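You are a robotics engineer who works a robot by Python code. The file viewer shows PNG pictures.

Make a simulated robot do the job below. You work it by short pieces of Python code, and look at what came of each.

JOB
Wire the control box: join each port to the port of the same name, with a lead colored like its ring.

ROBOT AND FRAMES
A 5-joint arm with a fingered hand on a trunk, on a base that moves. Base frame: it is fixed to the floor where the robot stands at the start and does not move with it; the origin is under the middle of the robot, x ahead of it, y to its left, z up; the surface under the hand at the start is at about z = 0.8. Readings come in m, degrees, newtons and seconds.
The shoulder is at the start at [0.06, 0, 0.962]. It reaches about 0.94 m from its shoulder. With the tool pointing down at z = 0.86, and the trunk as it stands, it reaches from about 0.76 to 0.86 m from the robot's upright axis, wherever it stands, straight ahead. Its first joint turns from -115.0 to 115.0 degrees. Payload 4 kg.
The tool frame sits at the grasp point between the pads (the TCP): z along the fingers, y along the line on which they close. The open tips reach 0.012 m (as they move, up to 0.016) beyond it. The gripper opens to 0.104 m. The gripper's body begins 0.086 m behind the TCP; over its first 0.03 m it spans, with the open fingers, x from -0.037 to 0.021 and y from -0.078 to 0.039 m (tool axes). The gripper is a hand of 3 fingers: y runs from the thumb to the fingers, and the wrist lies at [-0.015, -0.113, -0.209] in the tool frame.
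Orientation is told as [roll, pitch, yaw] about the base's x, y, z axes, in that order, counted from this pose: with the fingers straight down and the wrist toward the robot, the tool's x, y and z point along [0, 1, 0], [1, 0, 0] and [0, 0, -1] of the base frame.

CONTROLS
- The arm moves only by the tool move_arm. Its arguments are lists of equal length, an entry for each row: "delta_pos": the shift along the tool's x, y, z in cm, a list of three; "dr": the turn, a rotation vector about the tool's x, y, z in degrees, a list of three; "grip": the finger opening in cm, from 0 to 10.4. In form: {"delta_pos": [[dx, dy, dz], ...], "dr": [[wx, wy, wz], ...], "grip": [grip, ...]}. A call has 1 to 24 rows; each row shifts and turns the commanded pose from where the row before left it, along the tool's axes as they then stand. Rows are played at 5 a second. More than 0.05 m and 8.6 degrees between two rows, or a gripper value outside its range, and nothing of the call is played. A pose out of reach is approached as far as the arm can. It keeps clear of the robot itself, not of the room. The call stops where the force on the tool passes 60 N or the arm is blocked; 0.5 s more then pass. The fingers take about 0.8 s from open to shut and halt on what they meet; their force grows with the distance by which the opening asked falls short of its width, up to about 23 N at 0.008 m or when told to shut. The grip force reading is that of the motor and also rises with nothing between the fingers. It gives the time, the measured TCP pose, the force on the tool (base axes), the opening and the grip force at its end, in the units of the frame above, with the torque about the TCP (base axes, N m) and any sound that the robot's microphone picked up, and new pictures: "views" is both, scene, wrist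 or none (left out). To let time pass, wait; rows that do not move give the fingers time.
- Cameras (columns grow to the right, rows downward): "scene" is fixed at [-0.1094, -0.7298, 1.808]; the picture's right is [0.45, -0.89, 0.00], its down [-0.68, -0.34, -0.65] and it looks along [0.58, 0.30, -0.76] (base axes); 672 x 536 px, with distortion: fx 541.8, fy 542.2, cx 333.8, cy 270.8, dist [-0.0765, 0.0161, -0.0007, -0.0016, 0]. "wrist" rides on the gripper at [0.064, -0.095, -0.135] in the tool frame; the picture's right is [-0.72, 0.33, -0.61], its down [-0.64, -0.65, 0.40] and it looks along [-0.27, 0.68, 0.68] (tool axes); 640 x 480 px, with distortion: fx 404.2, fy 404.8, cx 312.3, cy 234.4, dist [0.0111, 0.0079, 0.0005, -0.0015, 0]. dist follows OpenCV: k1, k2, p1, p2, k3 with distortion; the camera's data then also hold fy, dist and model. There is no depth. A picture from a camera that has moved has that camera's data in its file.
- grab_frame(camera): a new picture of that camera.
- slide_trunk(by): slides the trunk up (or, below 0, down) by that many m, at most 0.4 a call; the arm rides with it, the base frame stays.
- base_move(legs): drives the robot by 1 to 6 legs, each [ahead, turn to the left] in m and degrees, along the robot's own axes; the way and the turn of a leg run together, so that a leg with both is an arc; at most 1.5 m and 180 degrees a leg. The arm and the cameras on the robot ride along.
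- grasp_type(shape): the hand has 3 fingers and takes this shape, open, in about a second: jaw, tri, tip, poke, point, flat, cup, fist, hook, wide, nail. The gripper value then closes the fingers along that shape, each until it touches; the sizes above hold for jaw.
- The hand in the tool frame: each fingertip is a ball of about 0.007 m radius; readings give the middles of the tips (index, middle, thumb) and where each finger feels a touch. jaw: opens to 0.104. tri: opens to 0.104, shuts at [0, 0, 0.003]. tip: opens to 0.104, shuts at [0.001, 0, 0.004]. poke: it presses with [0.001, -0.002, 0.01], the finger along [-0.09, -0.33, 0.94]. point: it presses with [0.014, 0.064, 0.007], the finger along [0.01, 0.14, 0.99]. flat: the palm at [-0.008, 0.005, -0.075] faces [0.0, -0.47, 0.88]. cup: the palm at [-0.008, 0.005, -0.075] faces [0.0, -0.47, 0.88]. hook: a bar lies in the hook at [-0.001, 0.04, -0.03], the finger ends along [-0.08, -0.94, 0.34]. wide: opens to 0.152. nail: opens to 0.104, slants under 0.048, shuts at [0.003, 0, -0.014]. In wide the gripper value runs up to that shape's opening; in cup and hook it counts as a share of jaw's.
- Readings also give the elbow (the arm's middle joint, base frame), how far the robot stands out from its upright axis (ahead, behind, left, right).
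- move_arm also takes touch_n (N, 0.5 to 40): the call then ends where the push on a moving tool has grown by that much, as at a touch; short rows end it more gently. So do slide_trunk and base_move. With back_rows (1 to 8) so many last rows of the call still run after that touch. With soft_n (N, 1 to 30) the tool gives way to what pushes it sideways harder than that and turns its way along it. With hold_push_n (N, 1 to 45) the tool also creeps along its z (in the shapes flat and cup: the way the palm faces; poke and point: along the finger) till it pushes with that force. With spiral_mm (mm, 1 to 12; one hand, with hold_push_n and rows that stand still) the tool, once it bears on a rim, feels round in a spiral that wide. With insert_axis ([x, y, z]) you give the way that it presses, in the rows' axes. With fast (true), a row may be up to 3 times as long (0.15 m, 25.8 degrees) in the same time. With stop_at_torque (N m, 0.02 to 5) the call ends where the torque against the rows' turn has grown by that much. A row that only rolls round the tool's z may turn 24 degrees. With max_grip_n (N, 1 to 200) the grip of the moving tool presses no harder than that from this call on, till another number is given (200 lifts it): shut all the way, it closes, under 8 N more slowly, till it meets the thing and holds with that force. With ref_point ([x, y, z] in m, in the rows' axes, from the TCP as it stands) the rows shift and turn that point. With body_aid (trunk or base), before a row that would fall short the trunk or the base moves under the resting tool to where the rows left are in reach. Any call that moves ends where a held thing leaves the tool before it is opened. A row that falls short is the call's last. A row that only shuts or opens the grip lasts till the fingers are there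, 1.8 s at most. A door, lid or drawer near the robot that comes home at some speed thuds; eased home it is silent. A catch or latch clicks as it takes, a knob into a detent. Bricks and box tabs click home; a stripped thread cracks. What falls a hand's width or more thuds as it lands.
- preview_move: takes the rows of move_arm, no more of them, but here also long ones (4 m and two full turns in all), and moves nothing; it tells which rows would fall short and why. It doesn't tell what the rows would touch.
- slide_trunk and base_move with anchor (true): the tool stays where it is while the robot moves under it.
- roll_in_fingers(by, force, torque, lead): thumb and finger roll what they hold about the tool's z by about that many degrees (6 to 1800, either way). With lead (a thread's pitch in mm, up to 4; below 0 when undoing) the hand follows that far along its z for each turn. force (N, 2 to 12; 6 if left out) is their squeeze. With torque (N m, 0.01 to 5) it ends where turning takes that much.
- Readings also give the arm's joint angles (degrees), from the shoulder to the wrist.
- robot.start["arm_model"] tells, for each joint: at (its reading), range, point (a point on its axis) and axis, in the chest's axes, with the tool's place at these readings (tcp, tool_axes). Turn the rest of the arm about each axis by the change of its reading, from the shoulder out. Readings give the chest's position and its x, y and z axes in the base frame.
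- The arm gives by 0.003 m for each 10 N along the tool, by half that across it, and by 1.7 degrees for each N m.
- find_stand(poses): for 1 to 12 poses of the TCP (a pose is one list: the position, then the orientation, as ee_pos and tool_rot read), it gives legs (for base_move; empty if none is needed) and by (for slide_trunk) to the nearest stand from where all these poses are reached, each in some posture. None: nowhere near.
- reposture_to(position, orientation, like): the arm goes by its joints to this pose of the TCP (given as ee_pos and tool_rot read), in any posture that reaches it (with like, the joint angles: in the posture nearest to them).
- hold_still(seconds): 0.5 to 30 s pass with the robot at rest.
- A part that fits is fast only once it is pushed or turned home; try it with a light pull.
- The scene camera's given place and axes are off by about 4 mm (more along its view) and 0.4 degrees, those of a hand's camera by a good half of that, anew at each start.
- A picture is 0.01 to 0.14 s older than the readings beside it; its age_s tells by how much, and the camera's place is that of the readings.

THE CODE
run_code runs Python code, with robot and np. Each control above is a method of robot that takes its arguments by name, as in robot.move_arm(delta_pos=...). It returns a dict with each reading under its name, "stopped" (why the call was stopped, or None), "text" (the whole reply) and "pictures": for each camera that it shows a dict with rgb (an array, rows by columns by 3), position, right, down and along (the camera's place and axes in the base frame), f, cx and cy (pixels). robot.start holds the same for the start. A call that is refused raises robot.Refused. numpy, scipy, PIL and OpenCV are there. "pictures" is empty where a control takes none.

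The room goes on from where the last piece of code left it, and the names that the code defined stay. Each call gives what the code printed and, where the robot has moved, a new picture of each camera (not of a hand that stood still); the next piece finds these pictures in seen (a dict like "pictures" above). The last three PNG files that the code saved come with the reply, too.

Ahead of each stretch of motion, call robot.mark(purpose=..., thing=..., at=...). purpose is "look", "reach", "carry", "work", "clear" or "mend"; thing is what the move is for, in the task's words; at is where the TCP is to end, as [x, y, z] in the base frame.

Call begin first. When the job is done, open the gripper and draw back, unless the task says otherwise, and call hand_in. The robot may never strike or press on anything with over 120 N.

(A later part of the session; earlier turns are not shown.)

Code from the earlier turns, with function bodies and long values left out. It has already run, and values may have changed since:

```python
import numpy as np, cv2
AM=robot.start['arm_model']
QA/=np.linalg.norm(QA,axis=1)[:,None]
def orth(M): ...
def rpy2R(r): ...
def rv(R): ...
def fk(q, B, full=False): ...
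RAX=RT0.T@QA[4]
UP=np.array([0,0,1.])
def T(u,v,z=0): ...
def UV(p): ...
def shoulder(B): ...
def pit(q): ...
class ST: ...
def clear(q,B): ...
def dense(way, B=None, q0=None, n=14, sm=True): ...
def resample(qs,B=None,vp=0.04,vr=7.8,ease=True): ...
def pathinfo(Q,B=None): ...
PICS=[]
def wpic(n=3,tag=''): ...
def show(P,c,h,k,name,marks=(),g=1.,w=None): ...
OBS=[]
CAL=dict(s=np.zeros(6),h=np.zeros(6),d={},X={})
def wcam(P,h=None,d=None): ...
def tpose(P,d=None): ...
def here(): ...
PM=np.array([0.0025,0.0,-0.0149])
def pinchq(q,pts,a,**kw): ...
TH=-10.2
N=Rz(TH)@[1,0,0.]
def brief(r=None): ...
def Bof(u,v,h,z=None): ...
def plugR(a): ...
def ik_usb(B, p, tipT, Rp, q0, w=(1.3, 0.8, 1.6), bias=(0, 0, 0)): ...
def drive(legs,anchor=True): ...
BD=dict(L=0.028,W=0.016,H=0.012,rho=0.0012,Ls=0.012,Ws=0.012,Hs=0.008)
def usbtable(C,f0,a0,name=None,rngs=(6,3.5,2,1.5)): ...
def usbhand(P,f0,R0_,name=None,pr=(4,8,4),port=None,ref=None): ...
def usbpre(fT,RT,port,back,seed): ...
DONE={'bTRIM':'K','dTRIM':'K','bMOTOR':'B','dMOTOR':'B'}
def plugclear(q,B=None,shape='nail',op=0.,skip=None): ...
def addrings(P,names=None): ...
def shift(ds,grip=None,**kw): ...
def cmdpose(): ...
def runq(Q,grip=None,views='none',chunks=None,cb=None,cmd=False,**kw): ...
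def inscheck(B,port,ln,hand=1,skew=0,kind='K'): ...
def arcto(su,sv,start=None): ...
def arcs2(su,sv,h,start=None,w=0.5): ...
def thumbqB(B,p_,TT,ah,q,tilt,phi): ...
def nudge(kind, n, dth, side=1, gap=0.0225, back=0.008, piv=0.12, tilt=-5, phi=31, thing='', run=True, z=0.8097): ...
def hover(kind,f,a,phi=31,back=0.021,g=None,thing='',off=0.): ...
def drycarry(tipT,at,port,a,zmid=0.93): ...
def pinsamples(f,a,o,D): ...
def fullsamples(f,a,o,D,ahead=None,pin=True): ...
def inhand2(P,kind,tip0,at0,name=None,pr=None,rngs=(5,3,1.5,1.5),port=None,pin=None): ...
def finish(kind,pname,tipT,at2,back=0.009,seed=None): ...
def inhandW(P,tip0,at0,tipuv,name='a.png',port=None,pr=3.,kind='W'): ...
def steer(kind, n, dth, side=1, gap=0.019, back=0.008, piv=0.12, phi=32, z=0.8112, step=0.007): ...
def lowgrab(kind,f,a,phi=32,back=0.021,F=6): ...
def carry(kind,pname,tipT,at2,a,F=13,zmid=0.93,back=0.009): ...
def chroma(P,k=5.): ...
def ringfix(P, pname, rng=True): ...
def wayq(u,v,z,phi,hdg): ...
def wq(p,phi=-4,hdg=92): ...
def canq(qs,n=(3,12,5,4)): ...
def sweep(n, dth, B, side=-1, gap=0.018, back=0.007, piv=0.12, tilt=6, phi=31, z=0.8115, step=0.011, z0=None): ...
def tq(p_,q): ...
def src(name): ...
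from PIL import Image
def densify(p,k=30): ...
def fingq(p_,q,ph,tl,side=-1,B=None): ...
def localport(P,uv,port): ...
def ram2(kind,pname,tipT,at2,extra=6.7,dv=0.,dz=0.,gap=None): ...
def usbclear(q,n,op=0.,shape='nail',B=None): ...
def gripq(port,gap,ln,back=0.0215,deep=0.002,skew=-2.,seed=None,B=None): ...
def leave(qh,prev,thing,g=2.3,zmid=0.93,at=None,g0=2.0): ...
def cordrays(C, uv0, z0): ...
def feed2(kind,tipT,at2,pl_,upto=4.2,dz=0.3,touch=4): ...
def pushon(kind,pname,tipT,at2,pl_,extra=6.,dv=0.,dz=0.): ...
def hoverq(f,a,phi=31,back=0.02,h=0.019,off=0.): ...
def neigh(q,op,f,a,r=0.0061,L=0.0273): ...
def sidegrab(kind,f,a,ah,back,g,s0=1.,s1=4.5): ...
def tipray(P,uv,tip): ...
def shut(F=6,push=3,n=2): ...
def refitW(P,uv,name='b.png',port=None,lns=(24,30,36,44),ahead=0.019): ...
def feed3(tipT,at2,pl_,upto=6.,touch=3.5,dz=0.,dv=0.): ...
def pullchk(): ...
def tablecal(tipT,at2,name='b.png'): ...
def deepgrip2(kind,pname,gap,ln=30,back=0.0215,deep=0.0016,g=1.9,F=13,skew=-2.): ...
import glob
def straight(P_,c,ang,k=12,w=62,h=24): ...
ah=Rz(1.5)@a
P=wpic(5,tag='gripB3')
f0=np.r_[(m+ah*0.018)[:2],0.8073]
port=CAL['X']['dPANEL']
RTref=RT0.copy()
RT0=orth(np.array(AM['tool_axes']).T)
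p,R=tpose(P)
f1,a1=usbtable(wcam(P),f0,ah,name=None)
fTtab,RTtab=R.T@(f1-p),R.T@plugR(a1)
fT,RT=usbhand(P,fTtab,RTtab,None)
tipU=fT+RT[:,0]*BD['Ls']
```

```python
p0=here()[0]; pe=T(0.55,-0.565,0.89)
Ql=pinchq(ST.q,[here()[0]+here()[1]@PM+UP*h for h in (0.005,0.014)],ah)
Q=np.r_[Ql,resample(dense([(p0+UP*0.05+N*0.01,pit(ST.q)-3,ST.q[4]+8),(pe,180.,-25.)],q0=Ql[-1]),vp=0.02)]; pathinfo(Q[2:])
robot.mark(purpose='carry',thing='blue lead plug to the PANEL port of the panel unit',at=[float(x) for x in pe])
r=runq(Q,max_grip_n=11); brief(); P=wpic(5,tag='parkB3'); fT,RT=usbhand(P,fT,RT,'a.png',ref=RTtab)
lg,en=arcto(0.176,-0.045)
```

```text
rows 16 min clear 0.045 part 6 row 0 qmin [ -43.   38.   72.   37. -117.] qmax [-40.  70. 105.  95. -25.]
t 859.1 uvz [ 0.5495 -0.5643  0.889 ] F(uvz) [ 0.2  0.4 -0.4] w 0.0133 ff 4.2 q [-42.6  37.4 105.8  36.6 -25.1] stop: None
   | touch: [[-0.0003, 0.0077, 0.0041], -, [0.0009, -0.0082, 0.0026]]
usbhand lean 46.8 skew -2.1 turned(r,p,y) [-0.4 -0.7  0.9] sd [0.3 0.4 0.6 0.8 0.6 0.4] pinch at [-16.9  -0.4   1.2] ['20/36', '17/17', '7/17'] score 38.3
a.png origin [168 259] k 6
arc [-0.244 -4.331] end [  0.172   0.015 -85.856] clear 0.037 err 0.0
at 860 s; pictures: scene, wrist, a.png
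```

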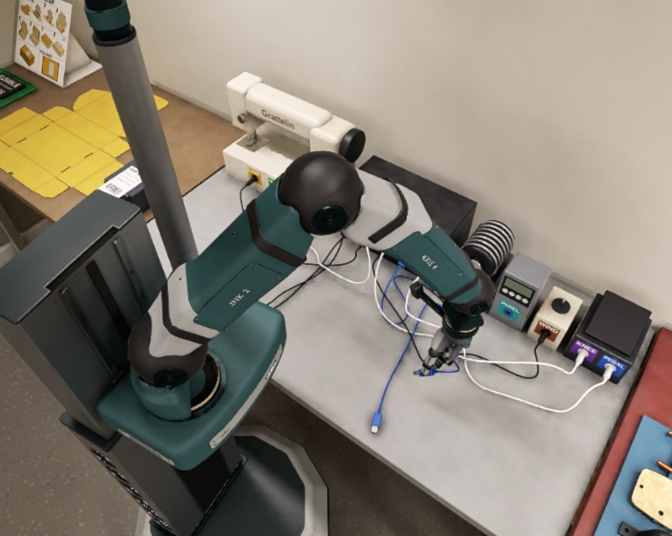

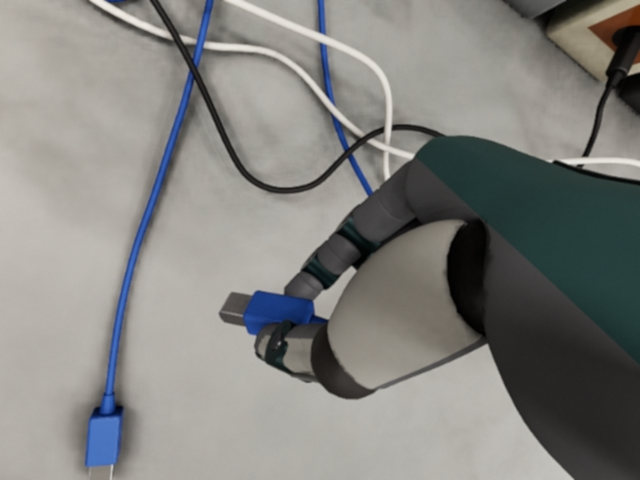

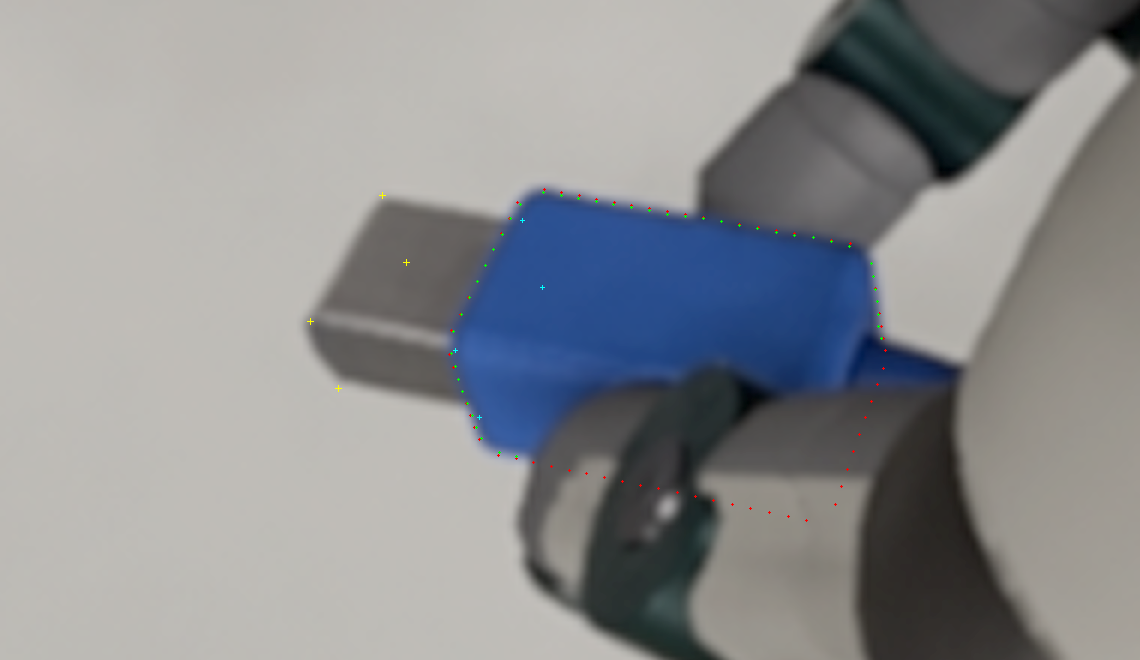

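```python
tipU=fT+RT[:,0]*BD['Ls']
lg,en=arcto(0.181,-0.045); B=Bof(*en)
for d in (-0.004,0.012):
    q,ep,eo=ik_usb(B,port+N*d,tipU,RT,np.array([-40,70,60,0,60.])); print(d,q.round(),round(ep,1),eo.round(1))
robot.mark(purpose='carry',thing='blue lead plug to the PANEL port of the panel unit',at=[float(x) for x in here()[0]])
r=drive([lg],anchor=True); print(UV(shoulder(ST.B)),ST.B[3]-TH)
P=wpic(5,tag='parkB3b'); fT,RT=usbhand(P,fT,RT,'a.png',ref=RTtab)
```

```text
arc [-0.243 -8.951] end [  0.181   0.015 -90.477] clear 0.037 err 0.0
-0.004 [-43.  76.  56.  -9.  61.] 0.0 [ 0.3 -0.7  0.4]
0.012 [-44.  78.  51.  -7.  62.] 0.0 [ 0.5 -1.4  0.8]
t 866.0 uvz [ 0.5511 -0.559   0.8892] F(uvz) [ 0.5 -0.8 -0.3] w 0.0132 ff 4.9 q [-36.8  68.9  43.7  67.1 -39.6] stop: None
   | touch: [[-0.0004, 0.0082, 0.0033], -, [0.0025, -0.0078, 0.003]]
centre [0.181 0.019 1.138] hd -90.5 shoulder [ 0.18  -0.041  1.138]
[ 0.18   -0.0405  1.1375] -90.45485032041735
usbhand lean 43.6 skew -1.3 turned(r,p,y) [ 0.5 -3.9  0.2] sd [0.3 0.4 0.6 0.8 0.6 0.5] pinch at [-17.5  -0.2   0.9] ['21/36', '17/17', '5/17'] score 36.4
a.png origin [167 257] k 6
at 866 s; pictures: scene, wrist, a.png
```

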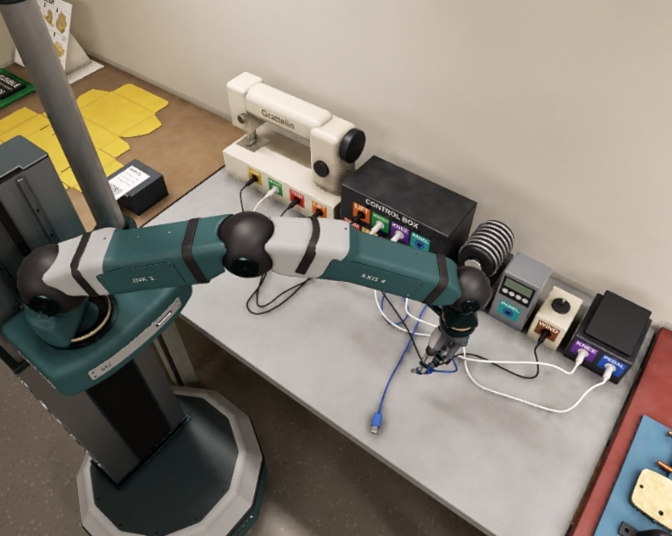

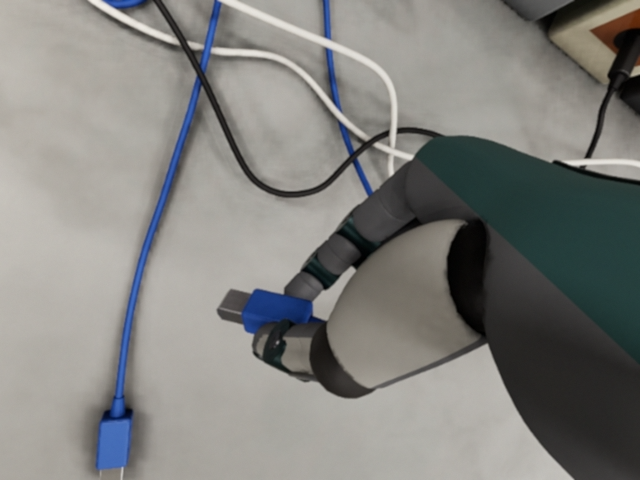

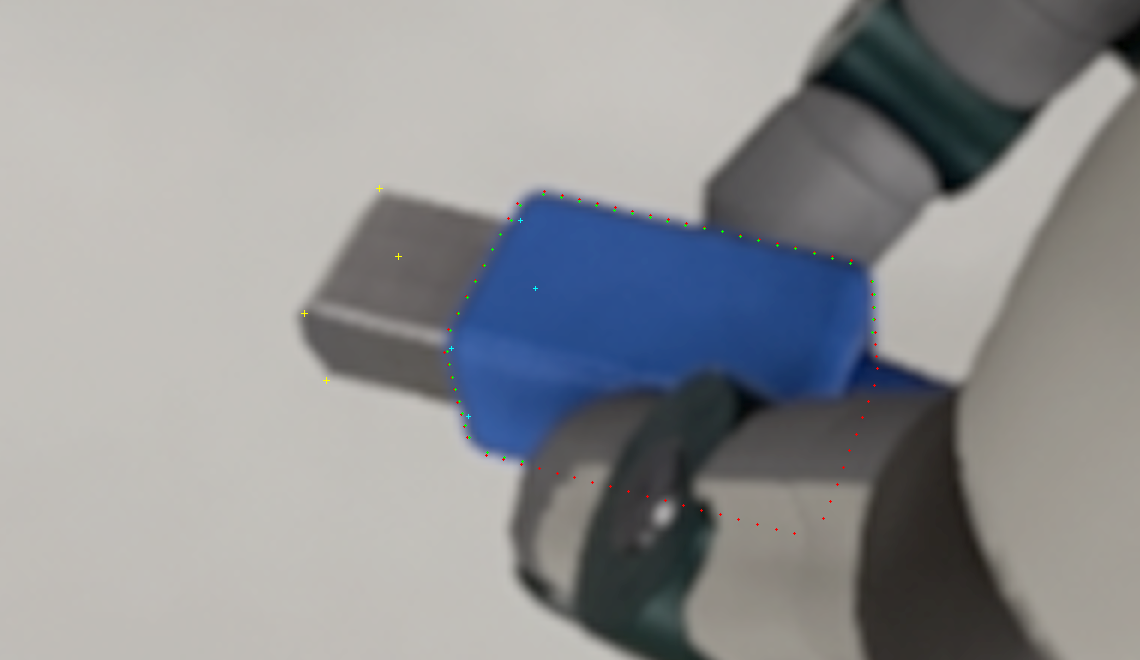

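```python
qp,qi=usbpre(fT,RT,port,0.012,np.array([-43,76,56,-9,61.])); pp=fk(qp,ST.B)[0]; q0=ST.q; p0=here()[0]
way=[(T(0.63,-0.60,0.895),pit(q0)-22,q0[4]+55),(pp-N*0.05+UP*0.022,pit(qp)+5,qp[4]-8),(pp,pit(qp),qp[4])]
Q=resample(dense(way),vp=0.025); pathinfo(Q)
for q in Q[::2]:
    p,R=fk(q,ST.B); print(UV(p).round(3),q.round(),plugclear(q,shape='tip'))
print(plugclear(qi,shape='tip'))
```

```text
pre [-43.  75.  56.  -7.  58.] rot err [ 0.5 -1.3  0.7] home [-44.  80.  46.  -2.  60.] [ 1.  -2.6  1.3] pos err 0.0 0.0 clear (np.float64(0.0285939602858243), 6)
rows 16 min clear 0.059 part 5 row 15 qmin [-43.  63.  44.  -7. -35.] qmax [-37.  75.  66.  65.  58.]
[ 0.555 -0.563  0.888] [-37.  69.  44.  65. -35.] (np.float64(0.1617), 'i2', 'dMOTOR')
[ 0.576 -0.573  0.89 ] [-37.  68.  45.  59. -21.] (np.float64(0.1617), 'i2', 'dMOTOR')
[ 0.598 -0.584  0.892] [-37.  66.  48.  52.  -6.] (np.float64(0.1534), 'i2', 'face')
[ 0.621 -0.594  0.892] [-37.  65.  52.  43.   8.] (np.float64(0.1466), 'i2', 'face')
[ 0.646 -0.604  0.888] [-38.  63.  58.  31.  22.] (np.float64(0.1354), 't0', 'dMOTOR')
[ 0.673 -0.613  0.881] [-39.  63.  64.  16.  34.] (np.float64(0.114), 't0', 'dMOTOR')
[ 0.706 -0.62   0.87 ] [-40.  66.  66.   1.  47.] (np.float64(0.0872), 'i0', 'dWIND')
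[ 0.751 -0.623  0.852] [-42.  73.  58.  -7.  57.] (np.float64(0.0532), 't1', 'face')
(np.float64(0.014), 't1', 'face')
at 866 s; pictures: none, as the robot has not moved
```

```python
robot.mark(purpose='carry',thing='blue lead plug to the PANEL port of the panel unit',at=[float(x) for x in pp])
r=runq(Q,max_grip_n=13); brief(); P=wpic(6,tag='preB3'); addrings(P); fT,RT=usbhand(P,fT,RT,'a.png',ref=RTtab,port=port)
```

```text
t 869.7 uvz [ 0.7587 -0.6227  0.8477] F(uvz) [ 0.2 -1.2 -0.6] w 0.0134 ff 6.2 q [-42.6  75.   56.1  -7.   58.2] stop: None
   | touch: [[0.0011, 0.0085, 0.0031], -, [0.0011, -0.0073, 0.003]]
rings [('dPANEL', [0.3, 2.6], 1.0)]
usbhand lean 49.6 skew -2.1 turned(r,p,y) [1.2 2.2 0.9] sd [0.3 0.4 0.6 0.7 0.5 0.4] pinch at [-17.4   0.4   2. ] ['20/36', '17/17', '6/17'] score 39.1
   tip-port [-12.8   0.3  -3.7] rot err (roll,pitch,yaw) [1.2 4.9 1.4]
a.png origin [168 260] k 6
at 870 s; pictures: scene, wrist, a.png
```

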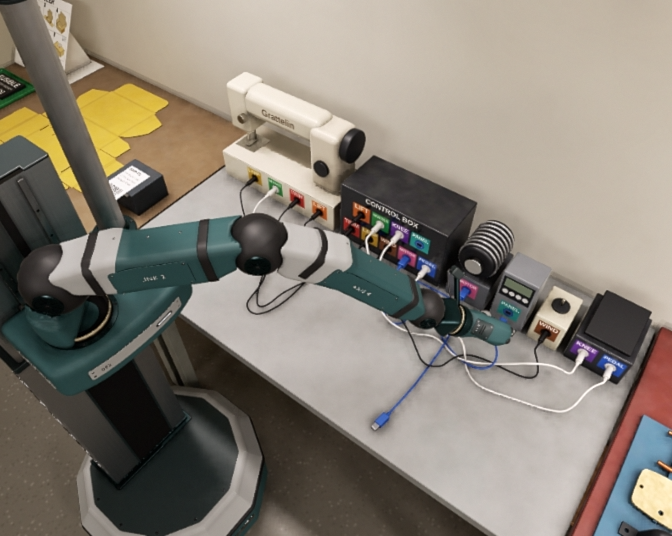

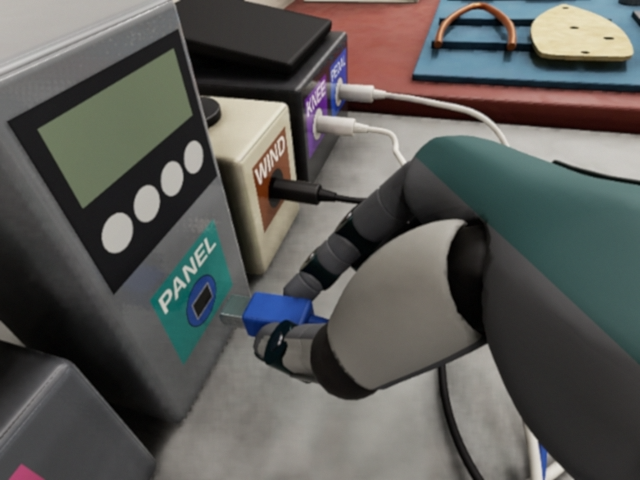

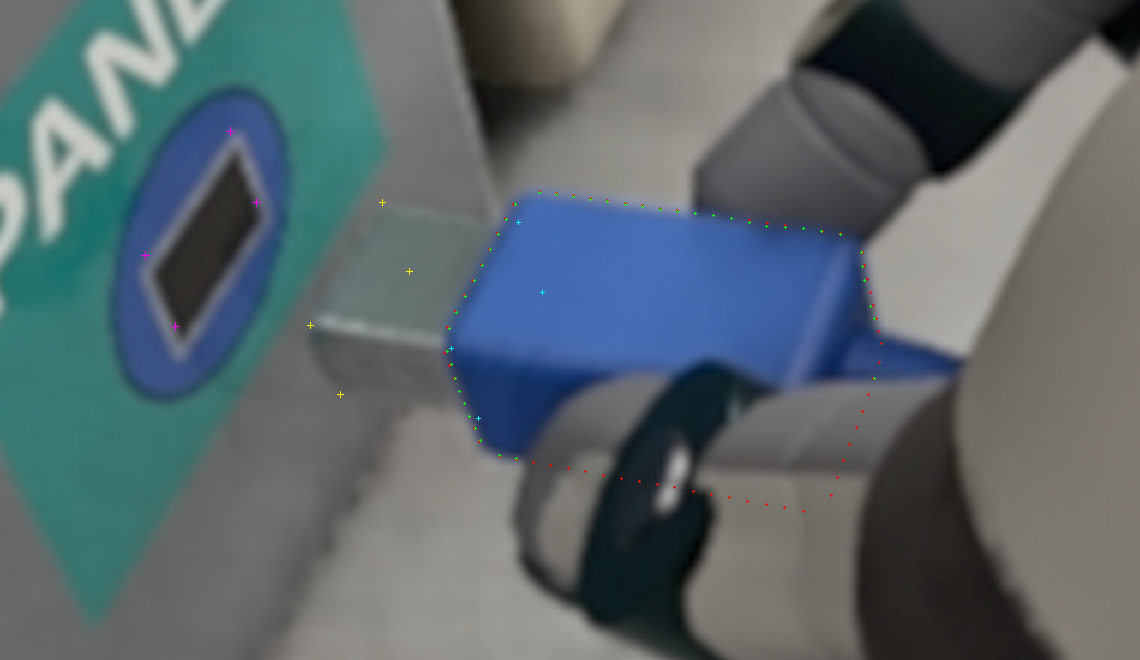

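```python
code='''
def usbq(fT,RT,port,depths,blend=True,off=(0,0),w=(1.3,0.8,1.6)):
    tip=fT+RT[:,0]*BD['Ls']; q=ST.q.copy(); Q=[]; p,R=here(); t0=UV(p+R@tip-port)*1000
    for d in depths:
        q,ep,eo=ik_usb(ST.B,port+T(d,off[0],off[1])/1000,tip,RT,q,w=w); Q.append(q)
    Q=np.array(Q)
    if blend:
        qa=ik_usb(ST.B,port+T(t0[0],off[0],off[1])/1000,tip,RT,ST.q,w=w)[0]; dq=ST.q-qa
        Q[0]+=dq*0.55
        if len(Q)>2: Q[1]+=dq*0.15
    print('tip now',t0.round(1),'end rot err',eo.round(1),'q',Q[-1].round(1),'clear',np.round(clear(Q[-1],ST.B),3),plugclear(Q[-1],shape='tip'))
    return Q
'''
open('lib35.py','w').write(code); exec(code)
o=[o for o in OBS if o[0]==P['id'] and o[1]=='dPANEL'][0]; pl_=localport(P,o[2],port)
Q=usbq(fT,RT,pl_,[-11,-8,-5,-3.5,-3.5])
robot.mark(purpose='work',thing='blue lead plug into the PANEL port of the panel unit',at=[float(x) for x in here()[0]+N*0.024])
r=runq(Q); brief(); P=wpic(6,tag='nearB3'); addrings(P); fT,RT=usbhand(P,fT,RT,'a.png',ref=RTtab,port=pl_)
```

```text
local shift [-0.4  0.8 -0.8]
tip now [-12.4  -0.5  -2.9] end rot err [ 0.1 -0.1  0.1] q [-43.1  76.1  56.9 -13.1  61.8] clear [0.053 5.   ] (np.float64(0.0367), 't1', 'face')
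t 871.0 uvz [ 0.7663 -0.6211  0.8498] F(uvz) [ 0.3 -0.  -0.7] w 0.013 ff 6.1 q [-43.   76.1  57.2 -13.7  61.9] stop: None
   | touch: [[0.001, 0.0091, 0.003], -, [0.0015, -0.0082, 0.0023]]
rings [('dPANEL', [0.2, 0.8], 0.78)]
usbhand lean 50.0 skew -2.0 turned(r,p,y) [2.2 2.6 0.8] sd [0.3 0.4 0.6 0.9 0.6 0.5] pinch at [-17.8   0.4   3.2] ['20/36', '17/17', '5/17'] score 32.7
   tip-port [-3.4 -0.3  0.1] rot err (roll,pitch,yaw) [ 1.  -0.  -0.1]
a.png origin [168 260] k 6
at 872 s; pictures: scene, wrist, a.png
```

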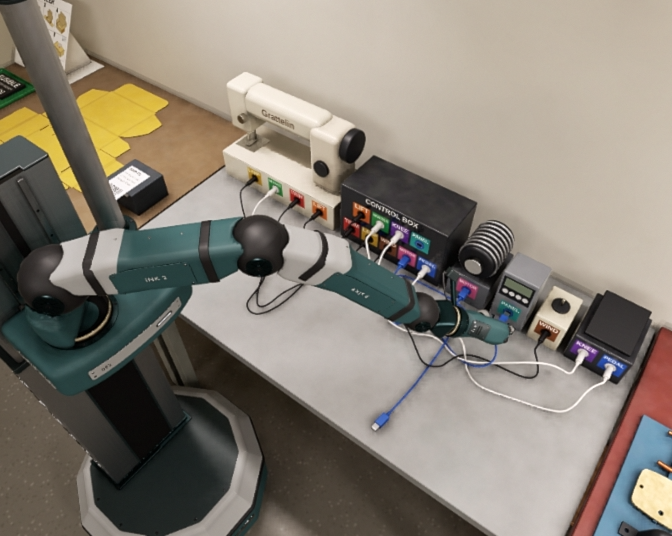

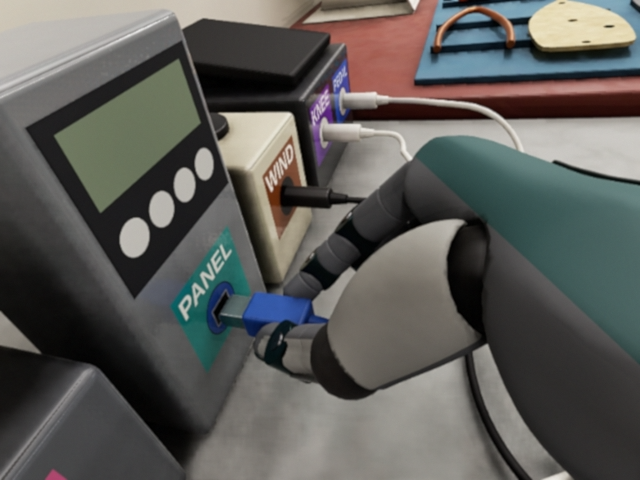

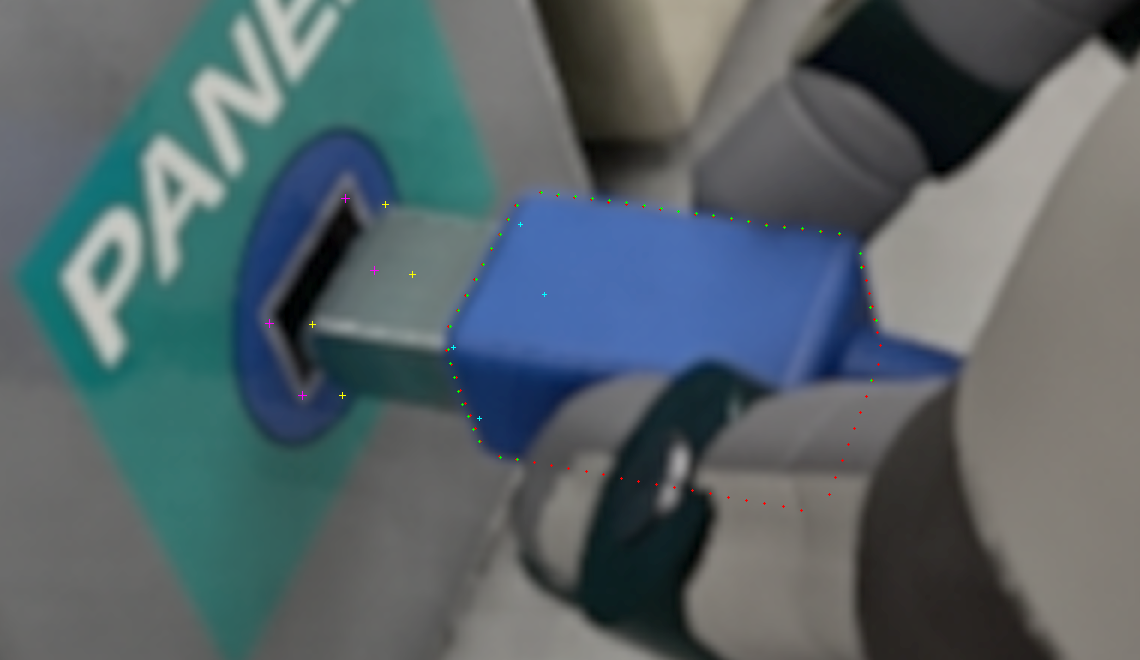

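```python
o=[o for o in OBS if o[0]==P['id'] and o[1]=='dPANEL'][0]; pl_=localport(P,o[2],port)
Q=usbq(fT,RT,pl_,[-3,-1.7,-0.5,0.8,2.2,3.6,5.])
r=runq(Q,touch_n=4,max_grip_n=14); brief(); P=wpic(6,tag='fedB3'); fT,RT=usbhand(P,fT,RT,'a.png',ref=RTtab,port=pl_)
```

```text
local shift [-0.1  0.2 -0.3]
tip now [-3.7  0.3 -0.4] end rot err [ 0.2 -0.6  0.4] q [-43.5  77.3  54.9 -13.4  61.8] clear [0.045 5.   ] (np.float64(0.0287), 't1', 'face')
t 873.7 uvz [ 0.7738 -0.6225  0.8472] F(uvz) [-1.8  0.9  0.4] w 0.0127 ff 11.0 q [-43.3  77.4  55.  -13.5  61.7] stop: stopped in row 7: the force on the tool changed by as much as was asked
   | touch: [[0.0005, 0.0075, 0.0032], -, [0.0012, -0.0078, 0.0039]]
usbhand lean 49.4 skew -2.8 turned(r,p,y) [2.1 2.  1.5] sd [0.3 0.4 0.6 0.8 0.6 0.5] pinch at [-16.7   0.4   2.4] ['20/36', '16/17', '5/17'] score 32.6
   tip-port [ 2.2 -0.1 -1.1] rot err (roll,pitch,yaw) [ 0.1 -1.   1.1]
a.png origin [169 260] k 6
at 874 s; pictures: scene, wrist, a.png
```

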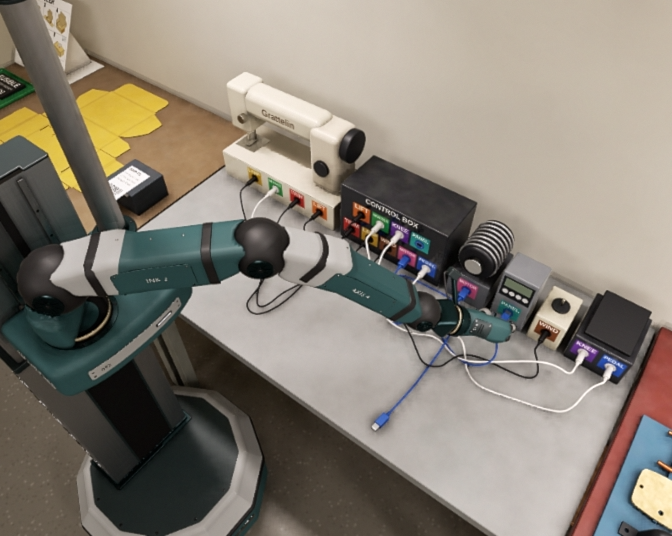

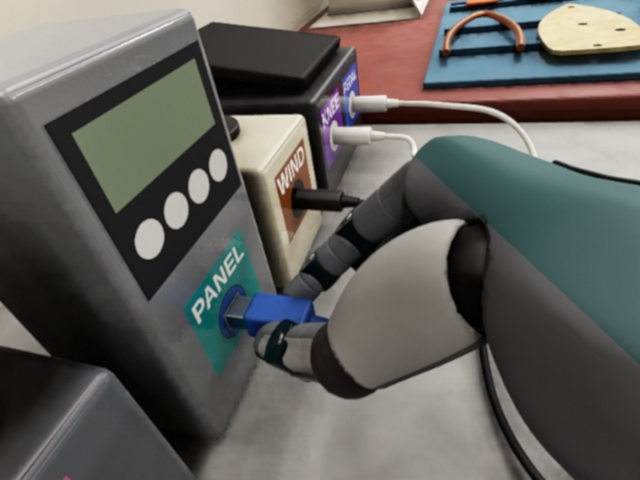

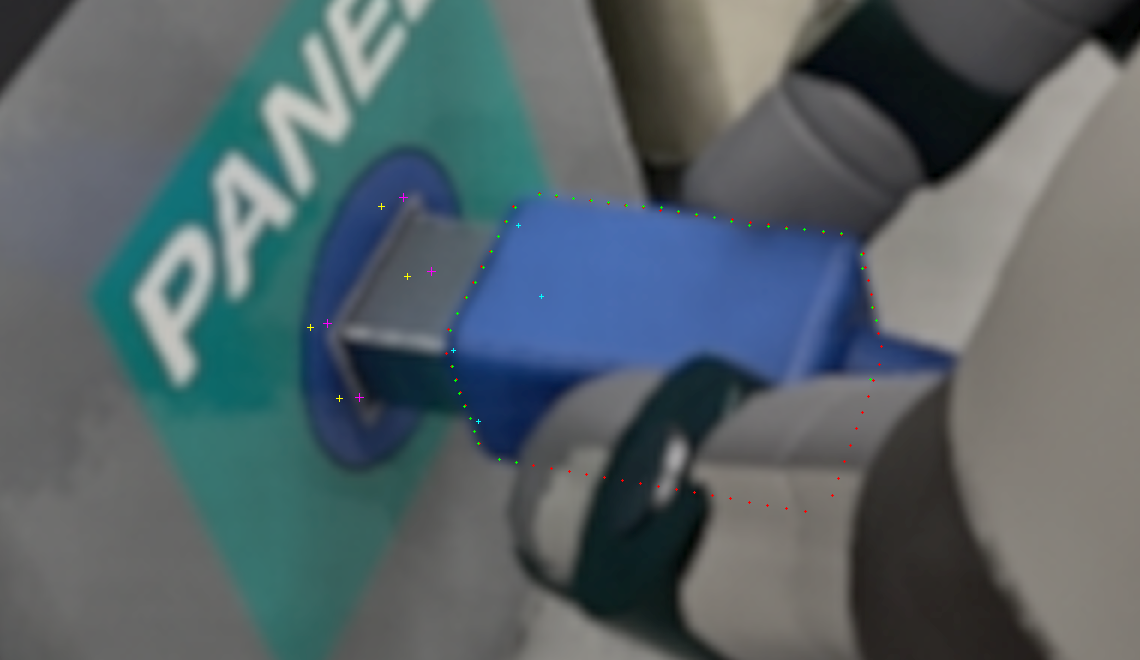

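```python
r=shift([(u,0,0.3) for u in (1,2.5,4.5,6.5,8.5,10.5,12.5,14.3,15.8)],touch_n=14,max_grip_n=17,cmd=True); snap='snap' in r['text']
if snap: pullchk(); DONE['dPANEL']='B'
P=wpic(6,tag='homeB3'); fT2,RT2=usbhand(P,fT,RT,'a.png',ref=RTtab,port=pl_); print(snap)
```

```text
t 875.6 uvz [ 0.7769 -0.623   0.8488] F(uvz) [-3.5 -1.8  0.3] w 0.0112 ff 17.2 q [-43.4  77.7  53.7 -11.4  62.8] stop: stopped in row 7: the force on the tool changed by as much as was asked
   | touch: [[0.0072, 0.0091, 0.0042], -, [0.0002, -0.0071, 0.0032]]
usbhand lean 51.3 skew -6.2 turned(r,p,y) [-1.   3.8  5.1] sd [0.3 0.4 0.6 0.8 0.6 0.5] pinch at [-13.8   0.4   3.9] ['12/36', '17/17', '6/17'] score 29.6
   tip-port [ 2.8  0.3 -0.4] rot err (roll,pitch,yaw) [-1.6  0.9  4. ]
a.png origin [174 260] k 6
False
at 876 s; pictures: scene, wrist, a.png
```

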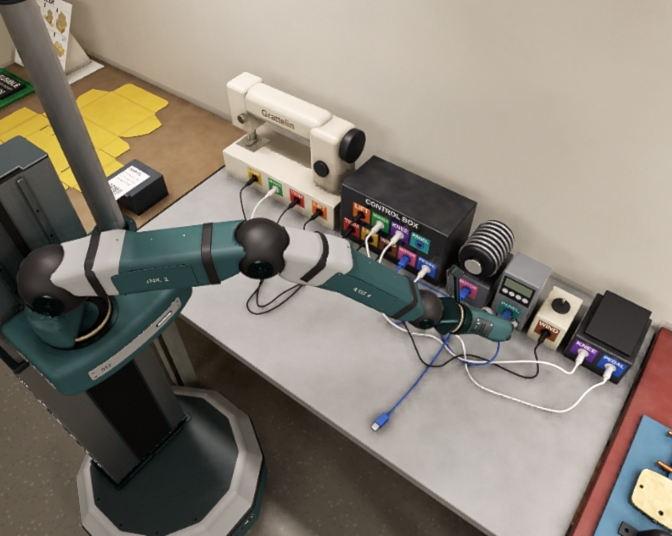

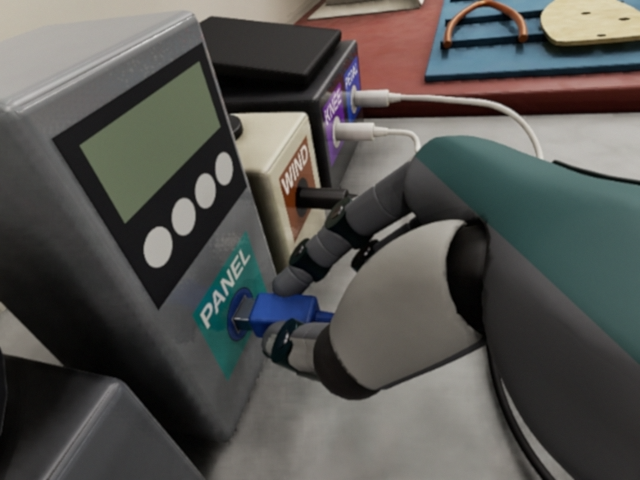

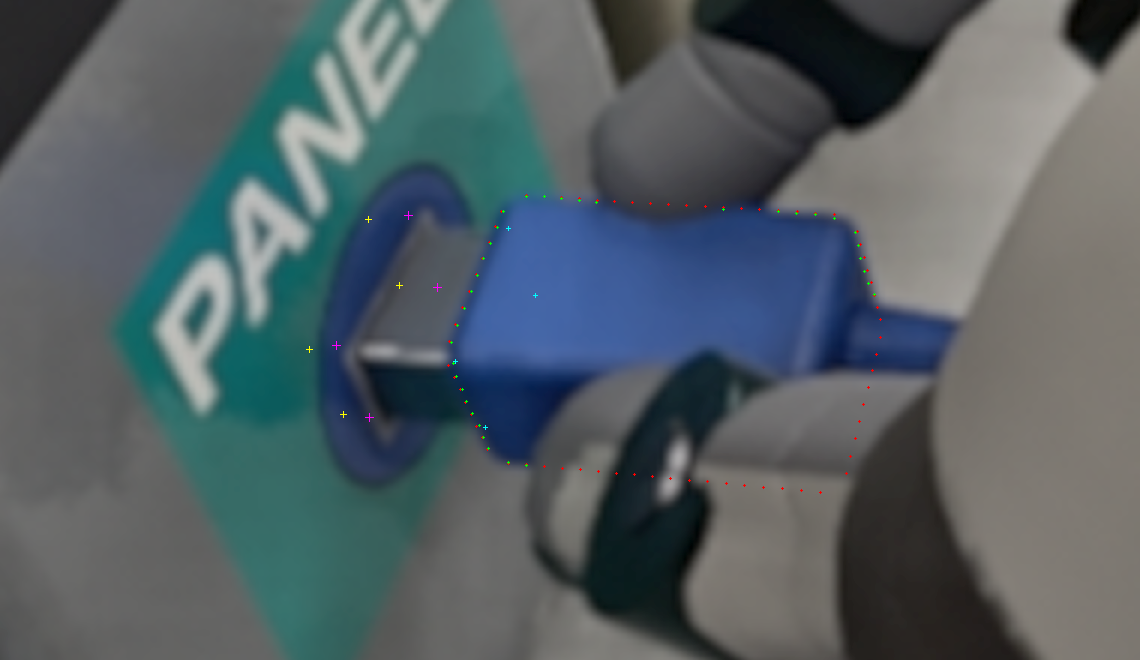

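```python
print(ST.r['fingertips'],UV(cmdpose()[0]-here()[0])*1000,ST.r['moment'])
robot.mark(purpose='mend',thing='blue plug cocked in the PANEL port: ease the grip and straighten it',at=[float(x) for x in here()[0]-N*0.002])
r=shift([(-0.3,0,0),(-0.8,0,0),(-1.2,0,0),(-1.2,0,0)],max_grip_n=2); print(ST.r['fingertips'])
P=wpic(6,tag='relaxB3'); fT2,RT2=usbhand(P,fT2,RT2,'a.png',ref=RTtab,port=pl_)
```

```text
[[0.0069, 0.0126, 0.0034], [-0.0079, -0.0021, -0.0581], [-0.0008, -0.0122, 0.0026]] [0.9224 0.6536 1.1817] [0.12, -0.05, -0.13]
t 876.9 uvz [ 0.7758 -0.6214  0.8507] F(uvz) [ 3.6 -0.4  0.4] w 0.0112 ff 2.9 q [-43.5  77.3  54.4 -11.8  62.7] stop: None
   | touch: [[0.0009, 0.0089, 0.0043], -, [-0.0013, -0.0074, 0.003]]
[[0.0008, 0.0128, 0.004], [-0.0077, -0.0036, -0.0542], [-0.0014, -0.0147, 0.0028]]
usbhand lean 48.4 skew -1.2 turned(r,p,y) [0.6 1.  0. ] sd [0.3 0.4 0.6 0.9 0.6 0.5] pinch at [-16.2   0.5   2.8] ['20/36', '15/17', '6/17'] score 32.9
   tip-port [3.  0.7 0.3] rot err (roll,pitch,yaw) [-0.  -1.9 -0.9]
a.png origin [173 263] k 6
at 877 s; pictures: scene, wrist, a.png
```

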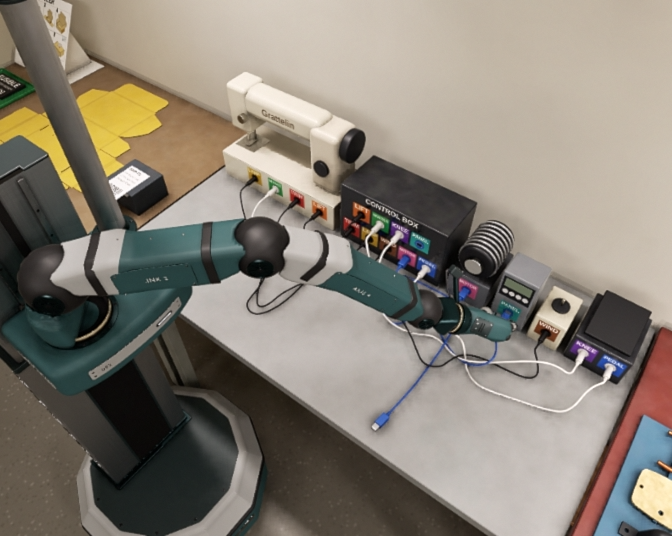

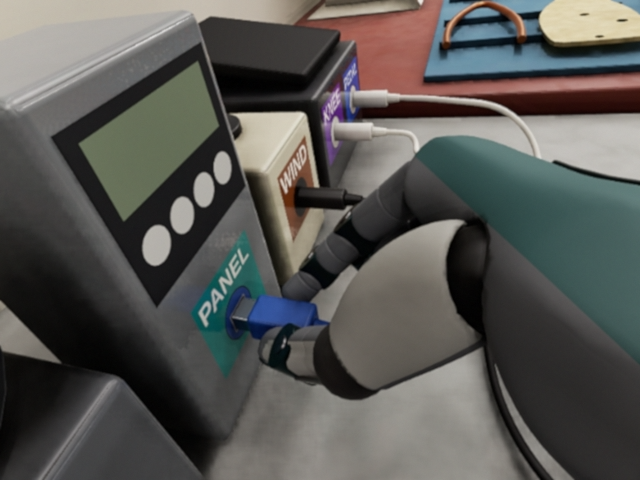

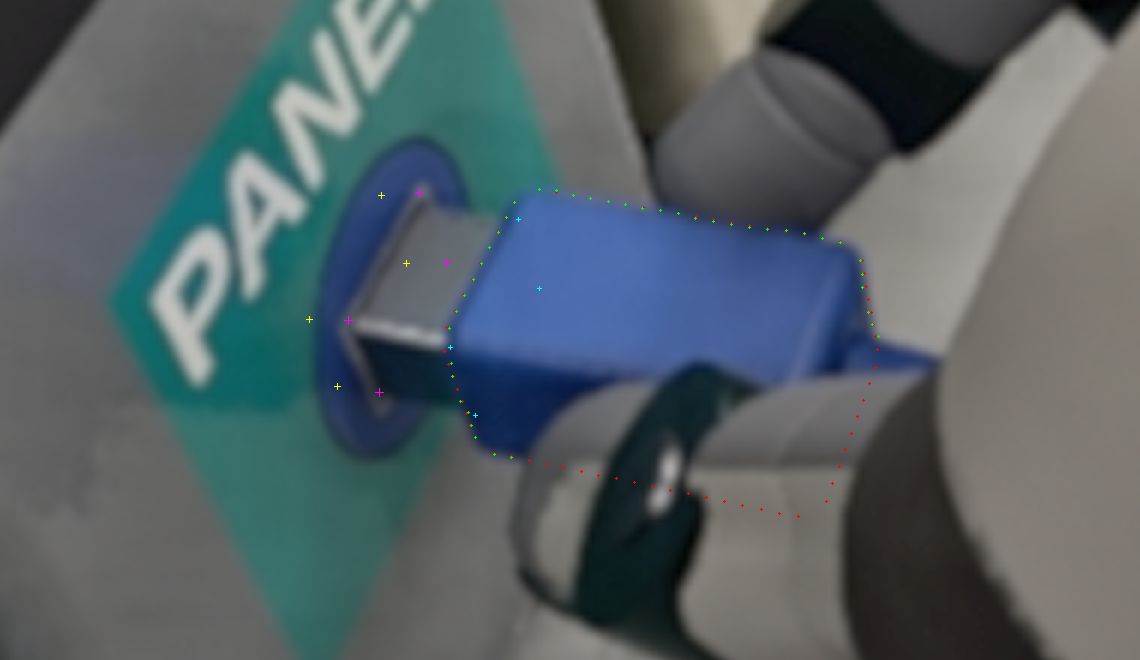

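```python
def mom(r_,pt):
    F=np.array(r_['force']); M=np.array(r_['moment'])+np.cross(np.array(r_['ee_pos'])-pt,F); return 'F',UV(F).round(1),'M@mouth',UV(M).round(3)
for i,n in ((36,'dMOTOR'),(37,'dMOTOR'),(38,'dMOTOR'),(39,'dMOTOR'),(47,'bMOTOR'),(48,'bMOTOR'),(49,'bMOTOR'),(50,'bMOTOR')): print(i,PICS[i]['tag'],*mom(PICS[i]['r'],CAL['X'][n]),PICS[i]['r']['fingertips'][0],PICS[i]['r']['fingertips'][2])
for P_ in PICS[-5:]: print(P_['id'],P_['tag'],*mom(P_['r'],pl_),P_['r']['fingertips'][0],P_['r']['fingertips'][2])
ims=[show(PICS[i],(265,310),42,4,None,w=55) for i in (37,38,39,48,49,50)]
Image.fromarray(np.vstack([np.hstack(ims[i:i+3]) for i in (0,3)])).save('a.png')
for i,n in ((37,'dMOTOR'),(38,'dMOTOR'),(48,'bMOTOR'),(49,'bMOTOR')): usbhand(PICS[i],fT,RT,None,port=CAL['X'][n])
```

```text
36 nearB F [ 0.2 -0.4 -0.9] M@mouth [-0.009 -0.028  0.025] [0.0007, 0.0106, 0.0038] [0.0013, -0.0154, 0.0027]
37 fedB F [-2.8  0.1  0.6] M@mouth [ 0.012 -0.006  0.011] [0.0009, 0.0101, 0.0045] [0.0013, -0.0149, 0.0019]
38 homeB F [-13.6   1.1   0.2] M@mouth [ 0.052 -0.042  0.002] [0.0009, 0.0101, 0.0045] [-0.0012, -0.0155, 0.0022]
39 pullB F [ 3.9 -0.8 -0.5] M@mouth [-0.022 -0.022  0.087] [0.0009, 0.0101, 0.0045] [0.0015, -0.0147, 0.0023]
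47 nearB2 F [0.1 0.1 1.2] M@mouth [-0.01   0.033  0.016] [0.0011, 0.0119, 0.0041] [0.0017, -0.013, 0.003]
48 fedB2 F [-3.2  0.1  0.2] M@mouth [-0.024  0.004  0.015] [0.0003, 0.0119, 0.0039] [0.0011, -0.0138, 0.0033]
49 homeB2 F [-13.9  -1.8   1. ] M@mouth [0.001 0.002 0.009] [0.0014, 0.013, 0.0044] [-0.0002, -0.0134, 0.0033]
50 pullB2 F [ 1.9 -1.1  0.3] M@mouth [-0.026  0.007 -0.016] [0.0014, 0.013, 0.0044] [0.0018, -0.0133, 0.0033]
240 preB3 F [ 0.2 -1.2 -0.6] M@mouth [-0.049 -0.016  0.033] [0.0009, 0.0117, 0.0039] [0.001, -0.0131, 0.0028]
241 nearB3 F [ 0.3 -0.  -0.7] M@mouth [-0.01  -0.027  0.011] [0.0015, 0.0129, 0.0033] [0.001, -0.0131, 0.0028]
242 fedB3 F [-1.8  0.9  0.4] M@mouth [ 0.026  0.024 -0.028] [0.0012, 0.0122, 0.0045] [0.001, -0.0131, 0.0028]
243 homeB3 F [-3.5 -1.8  0.3] M@mouth [ 0.133 -0.032 -0.087] [0.0069, 0.0126, 0.0034] [-0.0008, -0.0122, 0.0026]
244 relaxB3 F [ 3.6 -0.4  0.4] M@mouth [-0.008  0.029  0.029] [0.0008, 0.0128, 0.004] [-0.0014, -0.0147, 0.0028]
usbhand lean 49.0 skew -2.0 turned(r,p,y) [ 1.  -0.4 -0.8] sd [0.2 0.4 0.6 0.9 0.6 0.5] pinch at [-20.3   0.1   2.2] ['23/36', '15/17', '6/17'] score 37.6
   tip-port [3.  0.3 0.2] rot err (roll,pitch,yaw) [ 2.  -0.9 -1.1]
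usbhand lean 41.3 skew -8.6 turned(r,p,y) [-21.3  -8.8   4.7] sd [0.4 0.5 0.8 0.7 0.9 0.5] pinch at [-17.8  -2.   -3.2] ['14/36', '3/17', '8/17'] score 20.7
   tip-port [10.6  7.1  9.3] rot err (roll,pitch,yaw) [-18.8  -9.    4.2]
usbhand lean 45.4 skew 3.1 turned(r,p,y) [-0.2 -4.3 -5.7] sd [0.3 0.4 0.6 0.7 0.7 0.5] pinch at [-18.5   0.5   1.8] ['22/36', '17/17', '4/17'] score 34.8
   tip-port [1.5 0.6 1.8] rot err (roll,pitch,yaw) [0.2 0.5 0.2]
usbhand lean 49.8 skew 6.9 turned(r,p,y) [ 1.3 -0.1 -9.6] sd [0.4 0.5 0.7 1.9 1.  0.8] pinch at [-17.5  -0.1   1.6] ['20/36', '0/17', '8/17'] score 22.9
   tip-port [11.6 -1.3 -2.3] rot err (roll,pitch,yaw) [ 2.8  5.  -3.9]
at 877 s; pictures: a.png
```

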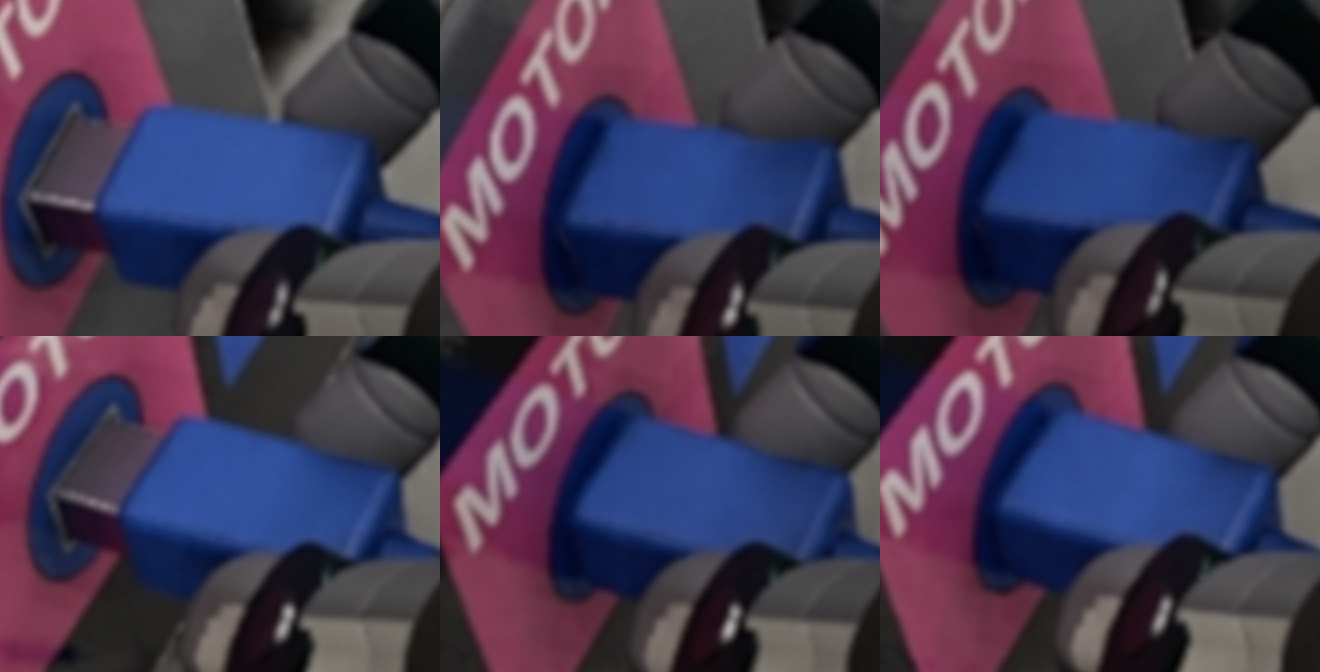

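```python
r=shift([(0,0,0),(-1.6,0,-1.2),(-3.2,0,-2.6),(-3.4,0,-2.8),(-3.4,0,-2.8)],grip=[2.0]*5,cmd=True); P=wpic(6,tag='openB3')
p,R=tpose(P); p1,R1=tpose(PICS[-2]); fT2,RT2=usbhand(P,R.T@(p1+R1@fT2-p),R.T@R1@RT2,'a.png',ref=RTtab,port=pl_); print(ST.r['fingertips'])
```

```text
t 878.5 uvz [ 0.7723 -0.6219  0.8456] F(uvz) [-0.2  0.4  0. ] w 0.0185 ff 0.0 q [-43.3  77.2  55.4 -13.1  62.1] stop: None
usbhand lean 49.3 skew 0.8 turned(r,p,y) [ 1.8  1.8 -2. ] sd [0.2 0.4 0.6 0.7 0.5 0.5] pinch at [-19.5   0.3   1.1] ['24/36', '16/17', '5/17'] score 38.8
   tip-port [ 2.7 -1.1 -2.6] rot err (roll,pitch,yaw) [ 0.7 -1.  -2.7]
a.png origin [166 258] k 6
[[-0.0002, 0.0169, 0.0051], [-0.0084, -0.004, -0.0502], [-0.0006, -0.0179, 0.0025]]
at 878 s; pictures: scene, wrist, a.png
```

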